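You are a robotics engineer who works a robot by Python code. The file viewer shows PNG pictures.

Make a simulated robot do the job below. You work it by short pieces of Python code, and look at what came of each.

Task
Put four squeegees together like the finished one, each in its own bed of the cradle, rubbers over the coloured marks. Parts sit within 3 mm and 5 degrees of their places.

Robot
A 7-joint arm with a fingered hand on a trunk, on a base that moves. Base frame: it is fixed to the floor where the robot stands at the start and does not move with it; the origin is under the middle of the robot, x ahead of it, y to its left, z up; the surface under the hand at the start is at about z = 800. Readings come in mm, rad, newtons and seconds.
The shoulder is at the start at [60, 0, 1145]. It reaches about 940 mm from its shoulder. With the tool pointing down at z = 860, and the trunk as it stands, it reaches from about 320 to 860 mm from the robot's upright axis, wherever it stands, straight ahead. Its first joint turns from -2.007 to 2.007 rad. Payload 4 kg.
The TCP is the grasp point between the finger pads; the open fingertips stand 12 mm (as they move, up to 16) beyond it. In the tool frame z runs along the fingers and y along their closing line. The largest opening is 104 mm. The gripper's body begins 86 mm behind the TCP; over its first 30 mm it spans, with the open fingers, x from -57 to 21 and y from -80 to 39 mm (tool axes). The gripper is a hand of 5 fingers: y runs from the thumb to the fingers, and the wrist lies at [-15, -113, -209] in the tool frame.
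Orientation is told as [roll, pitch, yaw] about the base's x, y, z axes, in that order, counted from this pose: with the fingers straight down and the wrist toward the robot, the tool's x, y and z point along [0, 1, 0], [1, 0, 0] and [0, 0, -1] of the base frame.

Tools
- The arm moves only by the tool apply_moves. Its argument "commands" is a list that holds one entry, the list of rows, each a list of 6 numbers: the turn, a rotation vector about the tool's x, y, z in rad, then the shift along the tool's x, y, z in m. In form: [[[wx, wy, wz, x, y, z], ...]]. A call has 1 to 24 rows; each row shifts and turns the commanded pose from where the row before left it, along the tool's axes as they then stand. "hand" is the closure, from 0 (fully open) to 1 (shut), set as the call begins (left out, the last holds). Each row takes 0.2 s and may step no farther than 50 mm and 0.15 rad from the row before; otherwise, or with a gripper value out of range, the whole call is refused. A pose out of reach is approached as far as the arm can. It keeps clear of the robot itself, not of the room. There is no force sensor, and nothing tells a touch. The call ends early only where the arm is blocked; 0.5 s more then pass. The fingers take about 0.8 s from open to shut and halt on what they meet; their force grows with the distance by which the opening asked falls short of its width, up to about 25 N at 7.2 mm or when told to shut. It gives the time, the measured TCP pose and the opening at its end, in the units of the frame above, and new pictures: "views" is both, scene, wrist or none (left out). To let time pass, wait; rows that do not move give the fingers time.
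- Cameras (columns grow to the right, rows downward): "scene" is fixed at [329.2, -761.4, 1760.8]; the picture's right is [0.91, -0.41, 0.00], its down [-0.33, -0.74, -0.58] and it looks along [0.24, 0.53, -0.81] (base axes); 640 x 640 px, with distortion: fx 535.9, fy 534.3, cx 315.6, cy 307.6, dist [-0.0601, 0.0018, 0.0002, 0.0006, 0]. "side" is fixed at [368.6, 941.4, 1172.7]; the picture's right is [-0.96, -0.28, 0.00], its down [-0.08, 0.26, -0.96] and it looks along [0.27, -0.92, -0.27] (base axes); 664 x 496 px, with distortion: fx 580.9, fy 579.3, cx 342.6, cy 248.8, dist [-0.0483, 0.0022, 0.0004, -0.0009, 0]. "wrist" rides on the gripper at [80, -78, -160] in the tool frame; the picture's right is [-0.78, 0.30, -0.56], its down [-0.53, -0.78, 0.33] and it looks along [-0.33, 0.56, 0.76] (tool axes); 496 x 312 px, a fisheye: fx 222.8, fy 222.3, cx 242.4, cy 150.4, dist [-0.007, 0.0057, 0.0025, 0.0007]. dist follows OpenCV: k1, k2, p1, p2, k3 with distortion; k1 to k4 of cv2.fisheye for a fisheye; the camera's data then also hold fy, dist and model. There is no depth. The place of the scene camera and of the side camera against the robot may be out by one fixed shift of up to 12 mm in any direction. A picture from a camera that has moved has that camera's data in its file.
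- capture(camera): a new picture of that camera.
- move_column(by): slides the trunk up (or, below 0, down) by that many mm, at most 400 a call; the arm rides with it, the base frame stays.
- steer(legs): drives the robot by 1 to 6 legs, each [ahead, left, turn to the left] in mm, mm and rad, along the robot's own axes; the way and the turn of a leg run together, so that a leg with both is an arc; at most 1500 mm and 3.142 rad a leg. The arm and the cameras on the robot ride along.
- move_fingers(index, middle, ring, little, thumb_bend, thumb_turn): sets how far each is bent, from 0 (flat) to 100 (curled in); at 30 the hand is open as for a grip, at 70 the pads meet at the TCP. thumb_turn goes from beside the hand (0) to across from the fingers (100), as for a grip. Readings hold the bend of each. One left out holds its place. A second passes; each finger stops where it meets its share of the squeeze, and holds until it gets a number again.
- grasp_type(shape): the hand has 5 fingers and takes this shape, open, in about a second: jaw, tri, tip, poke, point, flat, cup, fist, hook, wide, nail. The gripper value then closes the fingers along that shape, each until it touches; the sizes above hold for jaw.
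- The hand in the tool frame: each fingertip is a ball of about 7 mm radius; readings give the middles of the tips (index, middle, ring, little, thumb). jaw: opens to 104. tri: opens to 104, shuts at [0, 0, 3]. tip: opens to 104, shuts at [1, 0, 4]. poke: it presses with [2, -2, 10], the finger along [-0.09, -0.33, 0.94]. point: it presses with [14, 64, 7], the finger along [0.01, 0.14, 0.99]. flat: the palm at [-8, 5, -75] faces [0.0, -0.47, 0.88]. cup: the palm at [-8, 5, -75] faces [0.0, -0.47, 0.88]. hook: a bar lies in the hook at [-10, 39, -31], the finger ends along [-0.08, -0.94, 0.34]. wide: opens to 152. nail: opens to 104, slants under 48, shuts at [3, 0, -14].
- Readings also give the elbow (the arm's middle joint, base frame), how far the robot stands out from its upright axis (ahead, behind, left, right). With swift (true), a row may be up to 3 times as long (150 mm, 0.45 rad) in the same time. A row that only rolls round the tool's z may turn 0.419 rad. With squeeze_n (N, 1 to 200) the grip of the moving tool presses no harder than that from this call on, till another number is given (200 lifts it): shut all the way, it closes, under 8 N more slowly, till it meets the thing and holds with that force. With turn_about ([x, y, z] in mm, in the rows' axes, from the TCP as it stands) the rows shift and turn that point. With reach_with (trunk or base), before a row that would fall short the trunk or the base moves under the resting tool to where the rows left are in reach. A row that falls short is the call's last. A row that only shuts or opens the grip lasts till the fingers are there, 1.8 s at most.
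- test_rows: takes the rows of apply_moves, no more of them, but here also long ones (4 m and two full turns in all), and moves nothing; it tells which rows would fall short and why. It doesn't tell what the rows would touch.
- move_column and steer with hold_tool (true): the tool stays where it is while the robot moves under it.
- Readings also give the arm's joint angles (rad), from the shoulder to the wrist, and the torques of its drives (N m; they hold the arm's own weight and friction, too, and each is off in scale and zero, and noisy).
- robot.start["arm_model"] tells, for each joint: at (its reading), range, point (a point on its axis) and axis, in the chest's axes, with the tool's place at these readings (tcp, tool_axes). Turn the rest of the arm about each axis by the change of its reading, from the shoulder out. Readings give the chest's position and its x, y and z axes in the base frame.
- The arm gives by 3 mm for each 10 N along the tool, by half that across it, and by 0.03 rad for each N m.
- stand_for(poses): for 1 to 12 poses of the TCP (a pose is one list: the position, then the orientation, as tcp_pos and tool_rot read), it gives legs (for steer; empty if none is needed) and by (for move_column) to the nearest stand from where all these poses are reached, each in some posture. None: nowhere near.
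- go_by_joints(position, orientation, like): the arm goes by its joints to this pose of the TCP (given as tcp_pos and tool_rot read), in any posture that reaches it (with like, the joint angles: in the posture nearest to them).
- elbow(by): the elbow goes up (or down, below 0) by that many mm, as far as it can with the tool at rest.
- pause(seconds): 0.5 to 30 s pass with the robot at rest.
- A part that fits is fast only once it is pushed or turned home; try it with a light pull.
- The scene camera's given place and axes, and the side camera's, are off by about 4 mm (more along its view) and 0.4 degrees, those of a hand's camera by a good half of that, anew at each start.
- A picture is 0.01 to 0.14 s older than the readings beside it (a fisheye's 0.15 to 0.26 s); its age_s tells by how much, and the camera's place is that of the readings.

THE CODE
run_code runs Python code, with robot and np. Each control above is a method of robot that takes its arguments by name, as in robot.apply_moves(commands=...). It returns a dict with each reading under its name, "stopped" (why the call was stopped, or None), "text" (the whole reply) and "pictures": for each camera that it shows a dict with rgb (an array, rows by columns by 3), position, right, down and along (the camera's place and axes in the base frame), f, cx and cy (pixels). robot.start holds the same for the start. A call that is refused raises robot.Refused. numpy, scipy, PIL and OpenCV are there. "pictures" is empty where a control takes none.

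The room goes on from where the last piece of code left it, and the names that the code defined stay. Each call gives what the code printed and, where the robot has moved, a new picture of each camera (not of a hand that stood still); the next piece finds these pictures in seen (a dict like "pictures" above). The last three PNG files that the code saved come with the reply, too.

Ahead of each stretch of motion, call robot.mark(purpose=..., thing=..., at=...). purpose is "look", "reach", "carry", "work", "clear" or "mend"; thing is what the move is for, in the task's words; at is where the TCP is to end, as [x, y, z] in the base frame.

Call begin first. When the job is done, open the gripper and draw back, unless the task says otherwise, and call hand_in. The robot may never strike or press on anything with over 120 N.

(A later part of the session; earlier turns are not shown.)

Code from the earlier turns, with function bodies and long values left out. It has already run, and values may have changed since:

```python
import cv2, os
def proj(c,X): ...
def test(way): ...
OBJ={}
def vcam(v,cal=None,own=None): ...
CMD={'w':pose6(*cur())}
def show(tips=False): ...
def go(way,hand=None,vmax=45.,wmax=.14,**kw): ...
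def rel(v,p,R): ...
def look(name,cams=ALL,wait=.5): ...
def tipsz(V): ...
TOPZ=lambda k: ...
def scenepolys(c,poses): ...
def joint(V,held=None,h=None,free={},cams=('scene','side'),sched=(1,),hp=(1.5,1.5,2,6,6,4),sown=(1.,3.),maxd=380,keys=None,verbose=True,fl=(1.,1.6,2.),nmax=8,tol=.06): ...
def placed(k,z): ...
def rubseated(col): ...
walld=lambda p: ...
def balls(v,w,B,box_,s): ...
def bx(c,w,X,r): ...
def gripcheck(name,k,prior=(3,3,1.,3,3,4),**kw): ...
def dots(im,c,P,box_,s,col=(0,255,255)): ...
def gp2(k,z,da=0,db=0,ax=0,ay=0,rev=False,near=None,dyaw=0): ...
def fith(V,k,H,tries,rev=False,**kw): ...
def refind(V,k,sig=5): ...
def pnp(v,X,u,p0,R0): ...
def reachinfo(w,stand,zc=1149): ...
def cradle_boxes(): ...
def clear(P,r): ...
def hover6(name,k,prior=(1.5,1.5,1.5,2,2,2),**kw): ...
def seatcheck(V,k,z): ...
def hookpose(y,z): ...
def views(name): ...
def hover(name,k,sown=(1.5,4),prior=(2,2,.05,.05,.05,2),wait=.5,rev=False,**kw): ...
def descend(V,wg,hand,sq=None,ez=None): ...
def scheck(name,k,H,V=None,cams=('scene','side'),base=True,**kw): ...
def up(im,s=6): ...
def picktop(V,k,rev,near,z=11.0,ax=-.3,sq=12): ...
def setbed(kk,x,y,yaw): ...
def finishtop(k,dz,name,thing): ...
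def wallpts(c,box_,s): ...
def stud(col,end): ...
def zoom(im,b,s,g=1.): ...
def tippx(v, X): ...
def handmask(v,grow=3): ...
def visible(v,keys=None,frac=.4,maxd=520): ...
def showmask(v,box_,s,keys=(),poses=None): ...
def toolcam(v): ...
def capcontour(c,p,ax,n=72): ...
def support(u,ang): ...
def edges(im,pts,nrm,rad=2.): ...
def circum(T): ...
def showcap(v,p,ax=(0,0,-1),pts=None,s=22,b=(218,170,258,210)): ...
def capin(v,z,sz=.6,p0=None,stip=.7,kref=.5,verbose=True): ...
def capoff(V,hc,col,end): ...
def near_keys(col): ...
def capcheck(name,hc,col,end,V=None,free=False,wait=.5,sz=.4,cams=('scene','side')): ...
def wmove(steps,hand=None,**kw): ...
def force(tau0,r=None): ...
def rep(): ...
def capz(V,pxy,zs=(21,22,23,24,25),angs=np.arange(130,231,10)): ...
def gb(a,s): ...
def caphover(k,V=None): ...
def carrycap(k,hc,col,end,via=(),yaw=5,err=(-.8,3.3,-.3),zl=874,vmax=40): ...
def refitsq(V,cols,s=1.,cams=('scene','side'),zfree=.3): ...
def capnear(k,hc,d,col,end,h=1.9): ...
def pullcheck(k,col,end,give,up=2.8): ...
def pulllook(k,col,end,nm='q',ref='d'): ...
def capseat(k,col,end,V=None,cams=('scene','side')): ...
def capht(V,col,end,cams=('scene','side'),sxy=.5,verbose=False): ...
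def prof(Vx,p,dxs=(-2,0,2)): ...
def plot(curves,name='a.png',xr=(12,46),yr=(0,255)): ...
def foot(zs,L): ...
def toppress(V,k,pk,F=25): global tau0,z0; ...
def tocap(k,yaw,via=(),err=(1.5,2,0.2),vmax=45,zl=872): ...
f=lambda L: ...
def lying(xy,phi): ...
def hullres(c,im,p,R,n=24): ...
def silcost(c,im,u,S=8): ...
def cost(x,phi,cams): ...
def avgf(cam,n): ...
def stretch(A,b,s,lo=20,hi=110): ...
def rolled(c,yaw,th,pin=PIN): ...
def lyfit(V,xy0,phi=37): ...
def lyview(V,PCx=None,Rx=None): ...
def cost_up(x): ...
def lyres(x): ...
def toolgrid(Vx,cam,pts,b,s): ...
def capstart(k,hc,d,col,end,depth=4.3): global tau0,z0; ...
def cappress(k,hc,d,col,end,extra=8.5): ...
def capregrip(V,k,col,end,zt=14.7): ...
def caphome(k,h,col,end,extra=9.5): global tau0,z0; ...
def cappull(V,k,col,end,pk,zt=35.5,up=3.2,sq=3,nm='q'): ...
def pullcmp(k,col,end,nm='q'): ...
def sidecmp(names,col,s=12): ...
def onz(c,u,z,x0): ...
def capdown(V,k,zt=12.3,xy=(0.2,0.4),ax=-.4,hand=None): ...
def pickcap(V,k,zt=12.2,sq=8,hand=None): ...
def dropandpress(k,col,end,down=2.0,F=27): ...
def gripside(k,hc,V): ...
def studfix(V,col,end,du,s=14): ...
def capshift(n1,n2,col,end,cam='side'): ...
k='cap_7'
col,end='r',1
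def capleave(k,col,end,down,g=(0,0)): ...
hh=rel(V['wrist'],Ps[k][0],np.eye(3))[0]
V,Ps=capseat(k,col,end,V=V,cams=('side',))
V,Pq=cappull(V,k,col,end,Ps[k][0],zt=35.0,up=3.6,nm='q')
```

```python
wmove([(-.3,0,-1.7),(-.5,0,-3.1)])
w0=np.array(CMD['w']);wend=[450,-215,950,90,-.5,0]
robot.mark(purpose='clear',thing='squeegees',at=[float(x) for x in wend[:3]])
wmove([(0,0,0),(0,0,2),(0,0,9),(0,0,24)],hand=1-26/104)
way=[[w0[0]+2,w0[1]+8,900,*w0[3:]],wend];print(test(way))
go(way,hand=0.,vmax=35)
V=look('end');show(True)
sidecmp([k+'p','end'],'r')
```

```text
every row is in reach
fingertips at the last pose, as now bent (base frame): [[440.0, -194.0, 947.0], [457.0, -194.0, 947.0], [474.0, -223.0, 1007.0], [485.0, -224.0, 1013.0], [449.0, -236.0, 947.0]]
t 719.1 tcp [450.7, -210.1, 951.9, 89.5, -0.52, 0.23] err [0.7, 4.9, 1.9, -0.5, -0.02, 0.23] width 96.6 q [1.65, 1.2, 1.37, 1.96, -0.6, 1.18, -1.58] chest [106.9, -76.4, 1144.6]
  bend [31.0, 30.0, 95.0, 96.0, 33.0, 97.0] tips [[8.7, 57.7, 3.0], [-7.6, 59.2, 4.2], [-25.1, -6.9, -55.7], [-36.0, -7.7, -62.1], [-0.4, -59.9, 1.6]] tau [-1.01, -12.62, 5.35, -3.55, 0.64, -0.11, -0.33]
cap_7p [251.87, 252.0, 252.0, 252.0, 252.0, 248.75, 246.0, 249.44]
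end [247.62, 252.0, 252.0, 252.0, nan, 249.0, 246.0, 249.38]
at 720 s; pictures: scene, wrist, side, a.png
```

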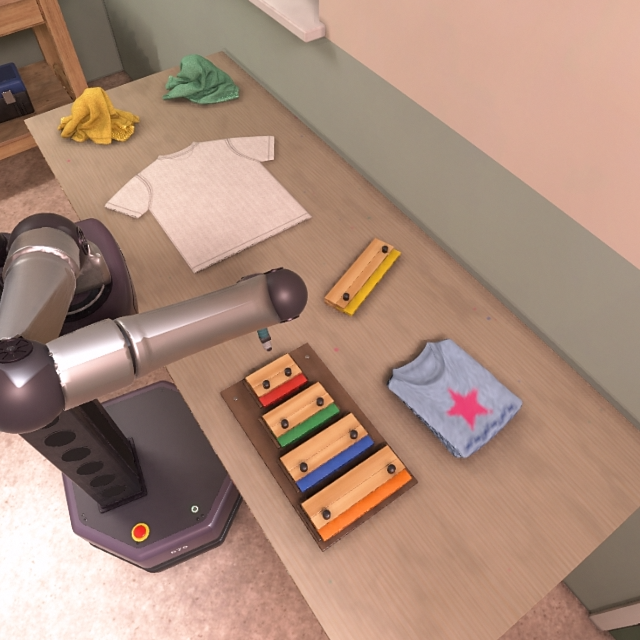

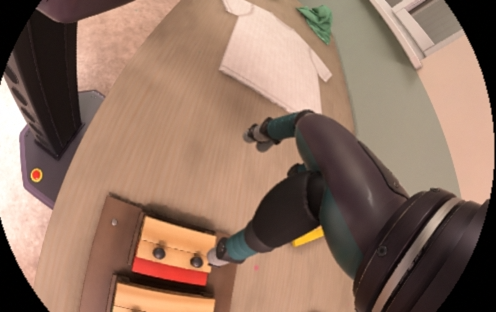

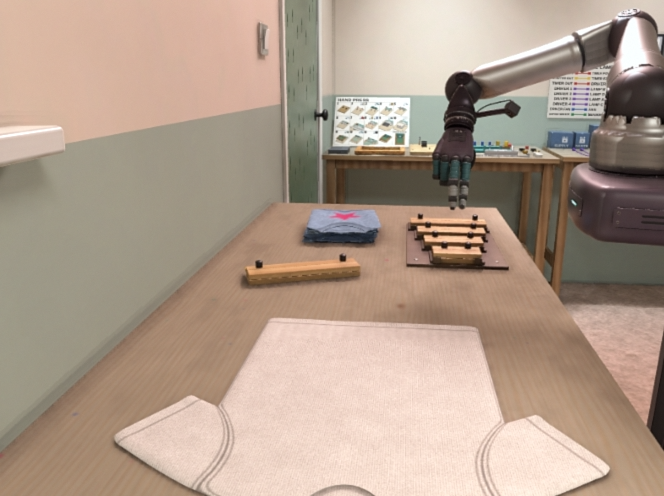

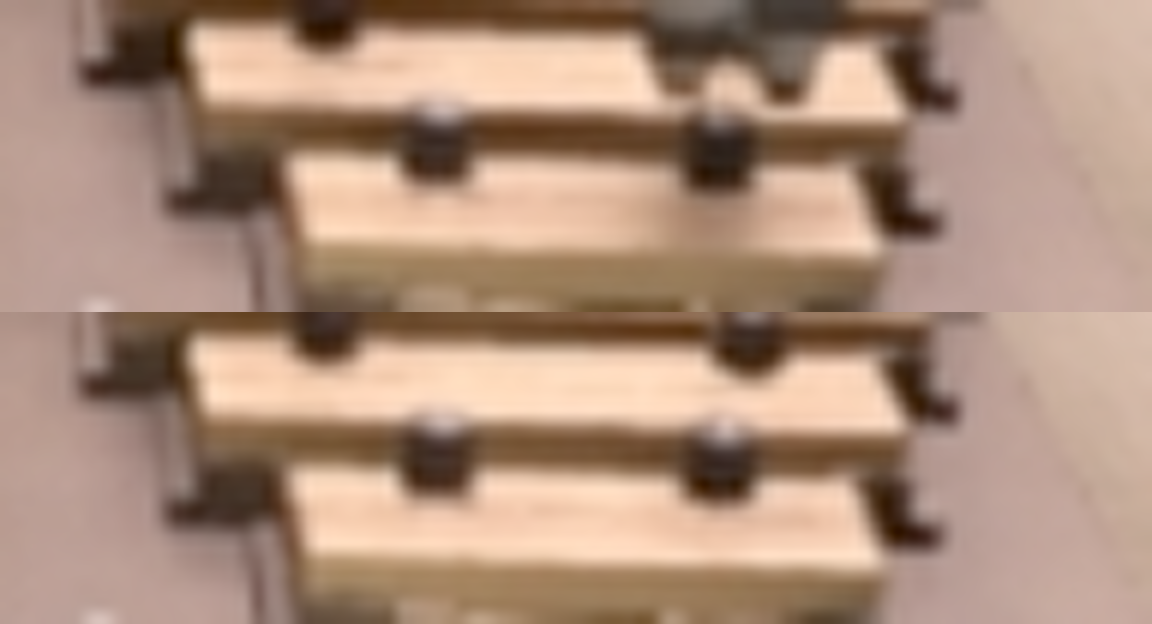

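```python
Pf=refitsq(V,'rgbo')
sc=vcam(V['scene'])['rgb'];sd=vcam(V['side'])['rgb']
cv2.imwrite('a.png',np.hstack([zoom(sc,(215,335,425,555),4,.6),cv2.resize(zoom(sc,(310,225,415,335),8,.6),(840,880))])[...,::-1])
cv2.imwrite('b.png',np.vstack([zoom(sd,(395,205,525,275),10,.7),zoom(sd,(235,245,365,295),10,.7)])[...,::-1])
s0=robot.start['pictures']['scene']['rgb'];s1=seen['scene']['rgb']
cv2.imwrite('c.png',np.hstack([s0,s1,np.clip(np.abs(s0.astype(int)-s1.astype(int))*3,0,255).astype(np.uint8)])[...,::-1])
```

```text
own [ 0.9  0.5 -0.4 -4.1 -3.4  0.3] cmderr [ 0.97  3.78  0.35 -0.42  0.24  0.02] {'wr:top_r': 1.9, 'wr:top_g': 1.7, 'wr:rub_r': 1.2, 'wr:base_r': 0.1, 'wr:cap_7': 2.2, 'sc:top_r': 3.2, 'sc:rub_r': 4.1, 'sc:base_r': 0.0, 'sc:top_g': 4.6, 'sc:rub_g': 3.1, 'sc:base_g': 0.0, 'sc:top_b': 3.4, 'sc:rub_b': 3.1, 'sc:top_o': 1.4, 'sc:rub_o': 3.0, 'sc:base_o': 0.6, 'sc:cap_6': 1.6, 'sc:cap_3': 1.2, 'sc:cap_4': 3.7, 'sc:cap_5': 2.8, 'sc:cap_2': 4.8, 'sc:cap_1': 4.6, 'sc:cap_0': 3.2, 'sc:cap_7': 2.3, 'si:top_r': 4.9, 'si:rub_r': 0.7, 'si:base_r': 2.6, 'si:top_g': 3.1, 'si:base_g': 0.0, 'si:top_b': 2.5, 'si:rub_b': 0.7, 'si:base_b': 0.0, 'si:top_o': 1.8, 'si:base_o': 0.0, 'si:cap_6': 3.2, 'si:cap_3': 2.2, 'si:cap_4': 2.4, 'si:cap_5': 2.8, 'si:cap_2': 2.9, 'si:cap_1': 3.7, 'si:cap_0': 2.1, 'si:cap_7': 1.8} its 16 step 0.3
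top_r [0.39, 0.52, 12.09] [0.06, -0.02, 0.46]; rub_r [0.08, 0.84, 8.0] [0.0, -0.0, 0.11]; base_r [0.75, 0.5, 0.0] [0.0, -0.0, 0.75]; top_g [-0.18, 0.47, 11.46] [0.06, 0.05, 0.36]; rub_g [0.64, 0.7, 8.0] [0.0, 0.0, -0.11]; base_g [1.04, -0.44, 0.0] [-0.0, -0.0, 0.38]; top_b [1.43, 0.21, 11.62] [0.04, 0.11, -0.26]; rub_b [0.43, 0.37, 8.0] [0.0, 0.0, 0.2]; base_b [-0.26, -0.45, 0.0] [-0.0, 0.0, -0.03]; top_o [-0.31, 0.16, 11.36] [0.02, -0.08, 0.04]; rub_o [0.28, 0.66, 8.0] [0.0, 0.0, -0.06]; base_o [0.33, 0.56, 0.0] [-0.0, -0.0, 0.11]; 
cap_6 r -1 [ 0.57  0.61 22.97]
cap_3 g -1 [ 1.64  0.5  23.33]
cap_4 b -1 [-1.14  0.24 22.82]
cap_5 o -1 [ 1.03  0.75 22.68]
cap_2 o 1 [ 0.93  0.79 23.24]
cap_1 b 1 [-0.81  0.48 22.63]
cap_0 g 1 [ 1.68  0.5  22.99]
cap_7 r 1 [ 0.49  1.28 23.61]
at 720 s; pictures: a.png, b.png, c.png
```

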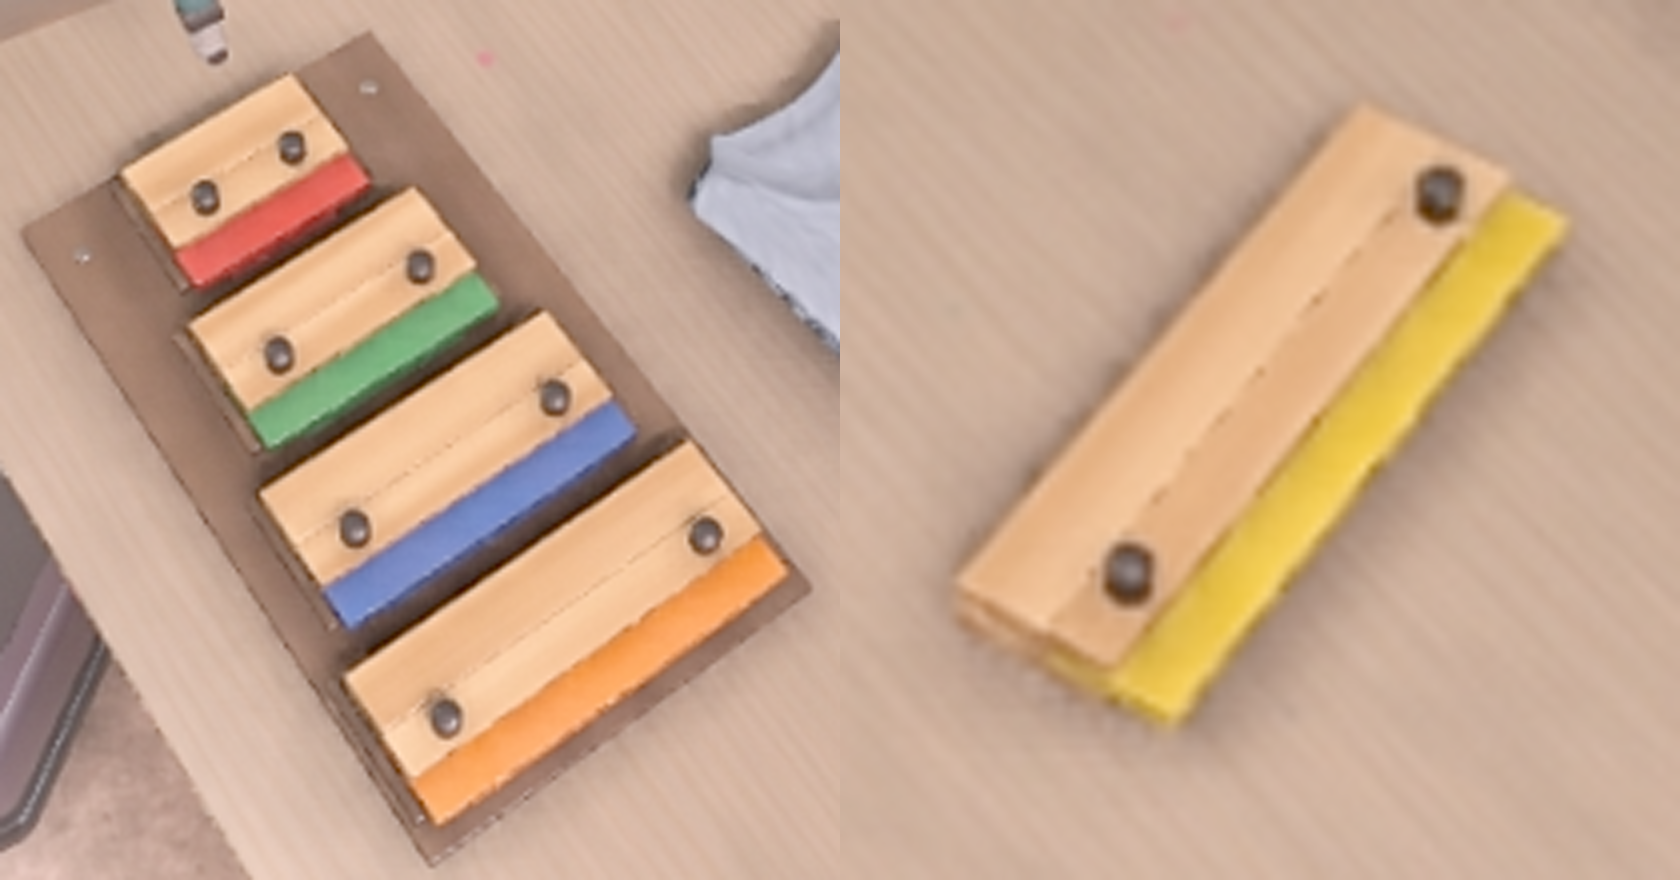

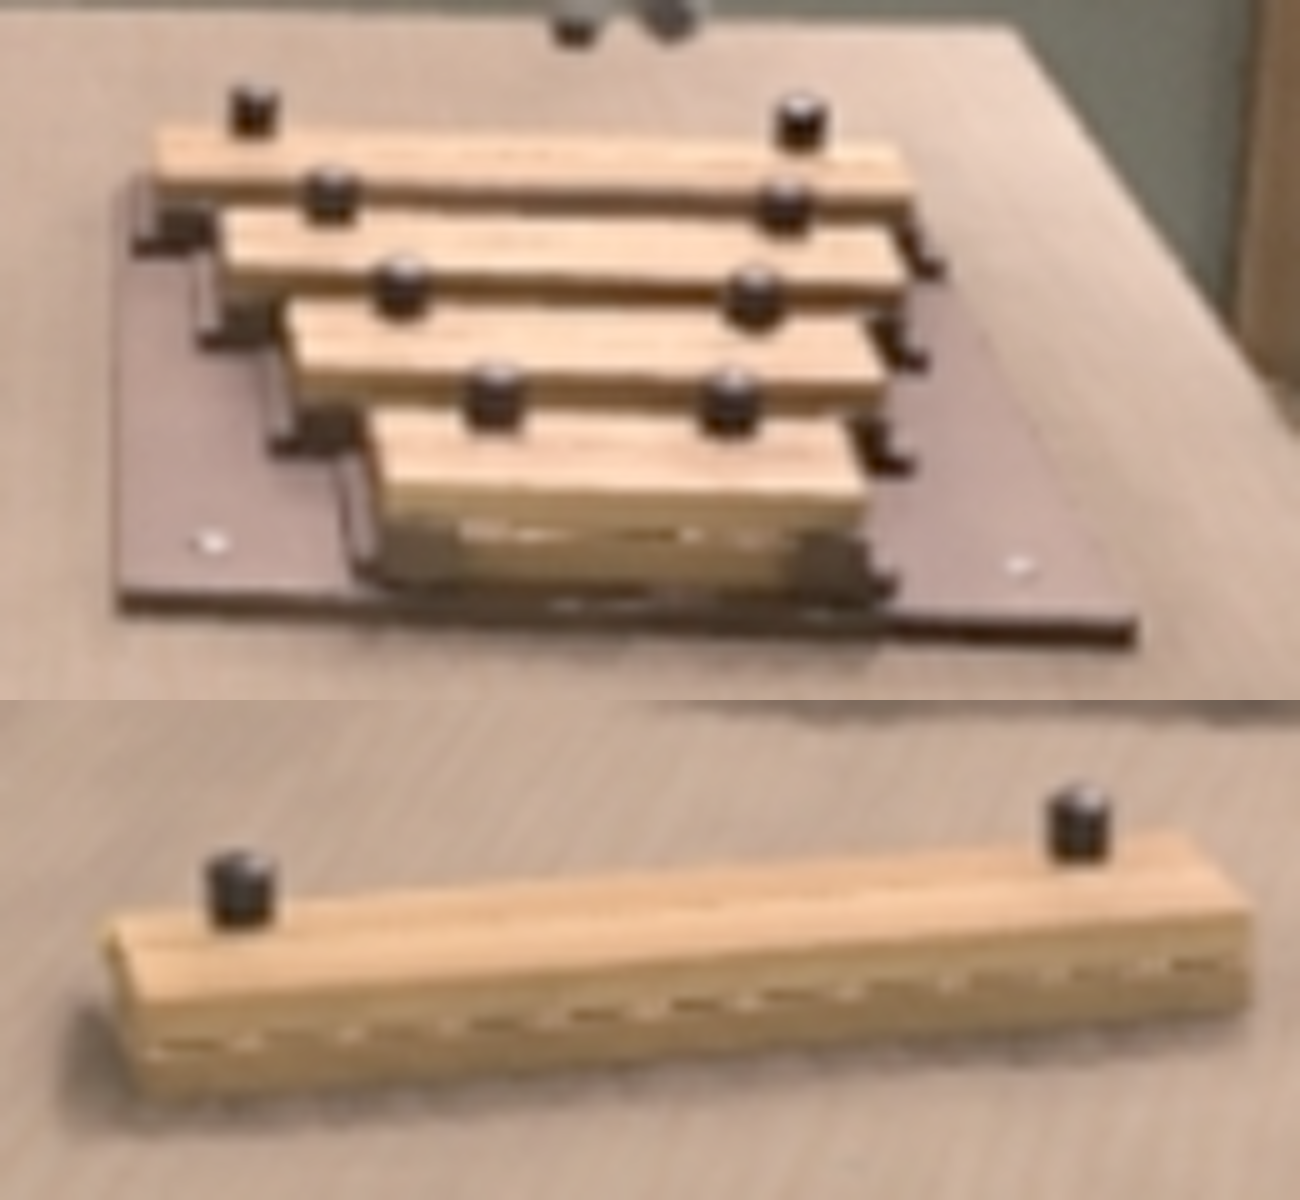

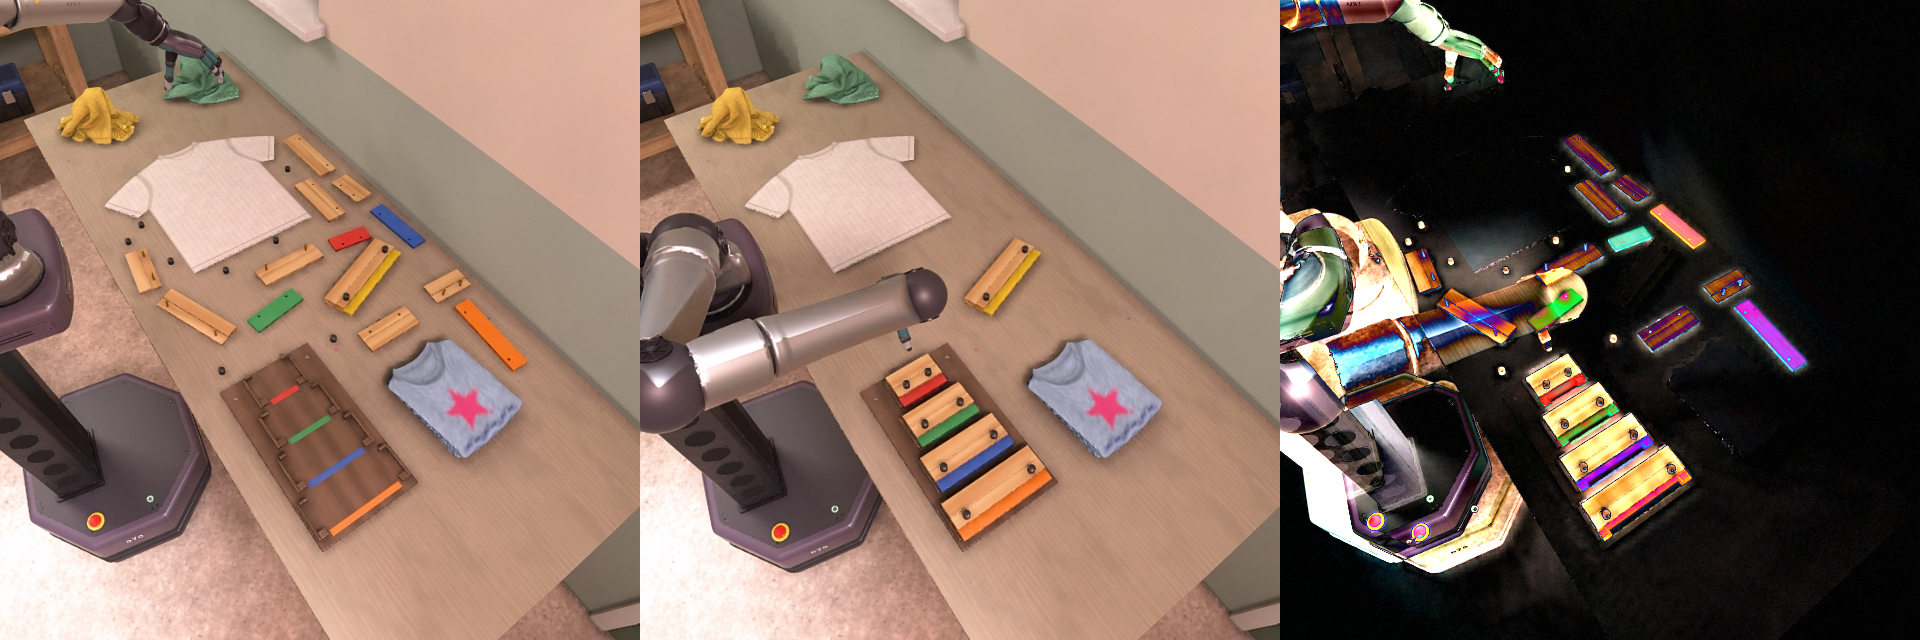

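```python
for n,c,e in (('cap_7p','r',1),('cap_7u','r',1),('cap_7p','r',-1),('cap_0p','g',1),('cap_0p','g',-1),('cap_1p','b',1),('cap_4p','b',-1),('cap_2p','o',1),('cap_5p','o',-1)):
    capshift(n,'end',c,e)
for c in 'rg':
  for n in ('cap_0h','end'):
    cs=vcam(views(n)['side']);g=cs['rgb'].astype(float).mean(2);u=proj(cs,OBJ['base_'+c]['p']+[0,0,25]).round().astype(int)
    print(c,n,[np.round(g[u[1]+3:u[1]+10,x-1:x+2].mean(1)).astype(int).tolist() for x in (u[0]-18,u[0]+22)])
```

```text
cap_7p end r 1 right,up mm 1.05 0.17 rms 14.5
cap_7u end r 1 right,up mm 0.25 -1.42 rms 21.8
cap_7p end r -1 right,up mm 0.12 -0.03 rms 3.5
cap_0p end g 1 right,up mm 0.08 0.49 rms 10.3
cap_0p end g -1 right,up mm -0.27 0.06 rms 3.4
cap_1p end b 1 right,up mm 1.82 0.69 rms 13.6
cap_4p end b -1 right,up mm 0.74 0.18 rms 10.4
cap_2p end o 1 right,up mm -0.65 0.47 rms 21.8
cap_5p end o -1 right,up mm -0.32 0.38 rms 13.6
r cap_0h [[193, 204, 203, 136, 105, 100, 82], [189, 196, 206, 210, 145, 82, 67]]
r end [[193, 202, 202, 140, 108, 103, 84], [182, 193, 204, 209, 144, 83, 70]]
g cap_0h [[188, 185, 153, 76, 50, 52, 93], [201, 204, 197, 181, 88, 54, 51]]
g end [[200, 196, 166, 87, 59, 60, 98], [200, 202, 196, 182, 88, 53, 50]]
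at 720 s; pictures: none, as the robot has not moved
```

Request:
hand_in()

```text
Handed in.
```

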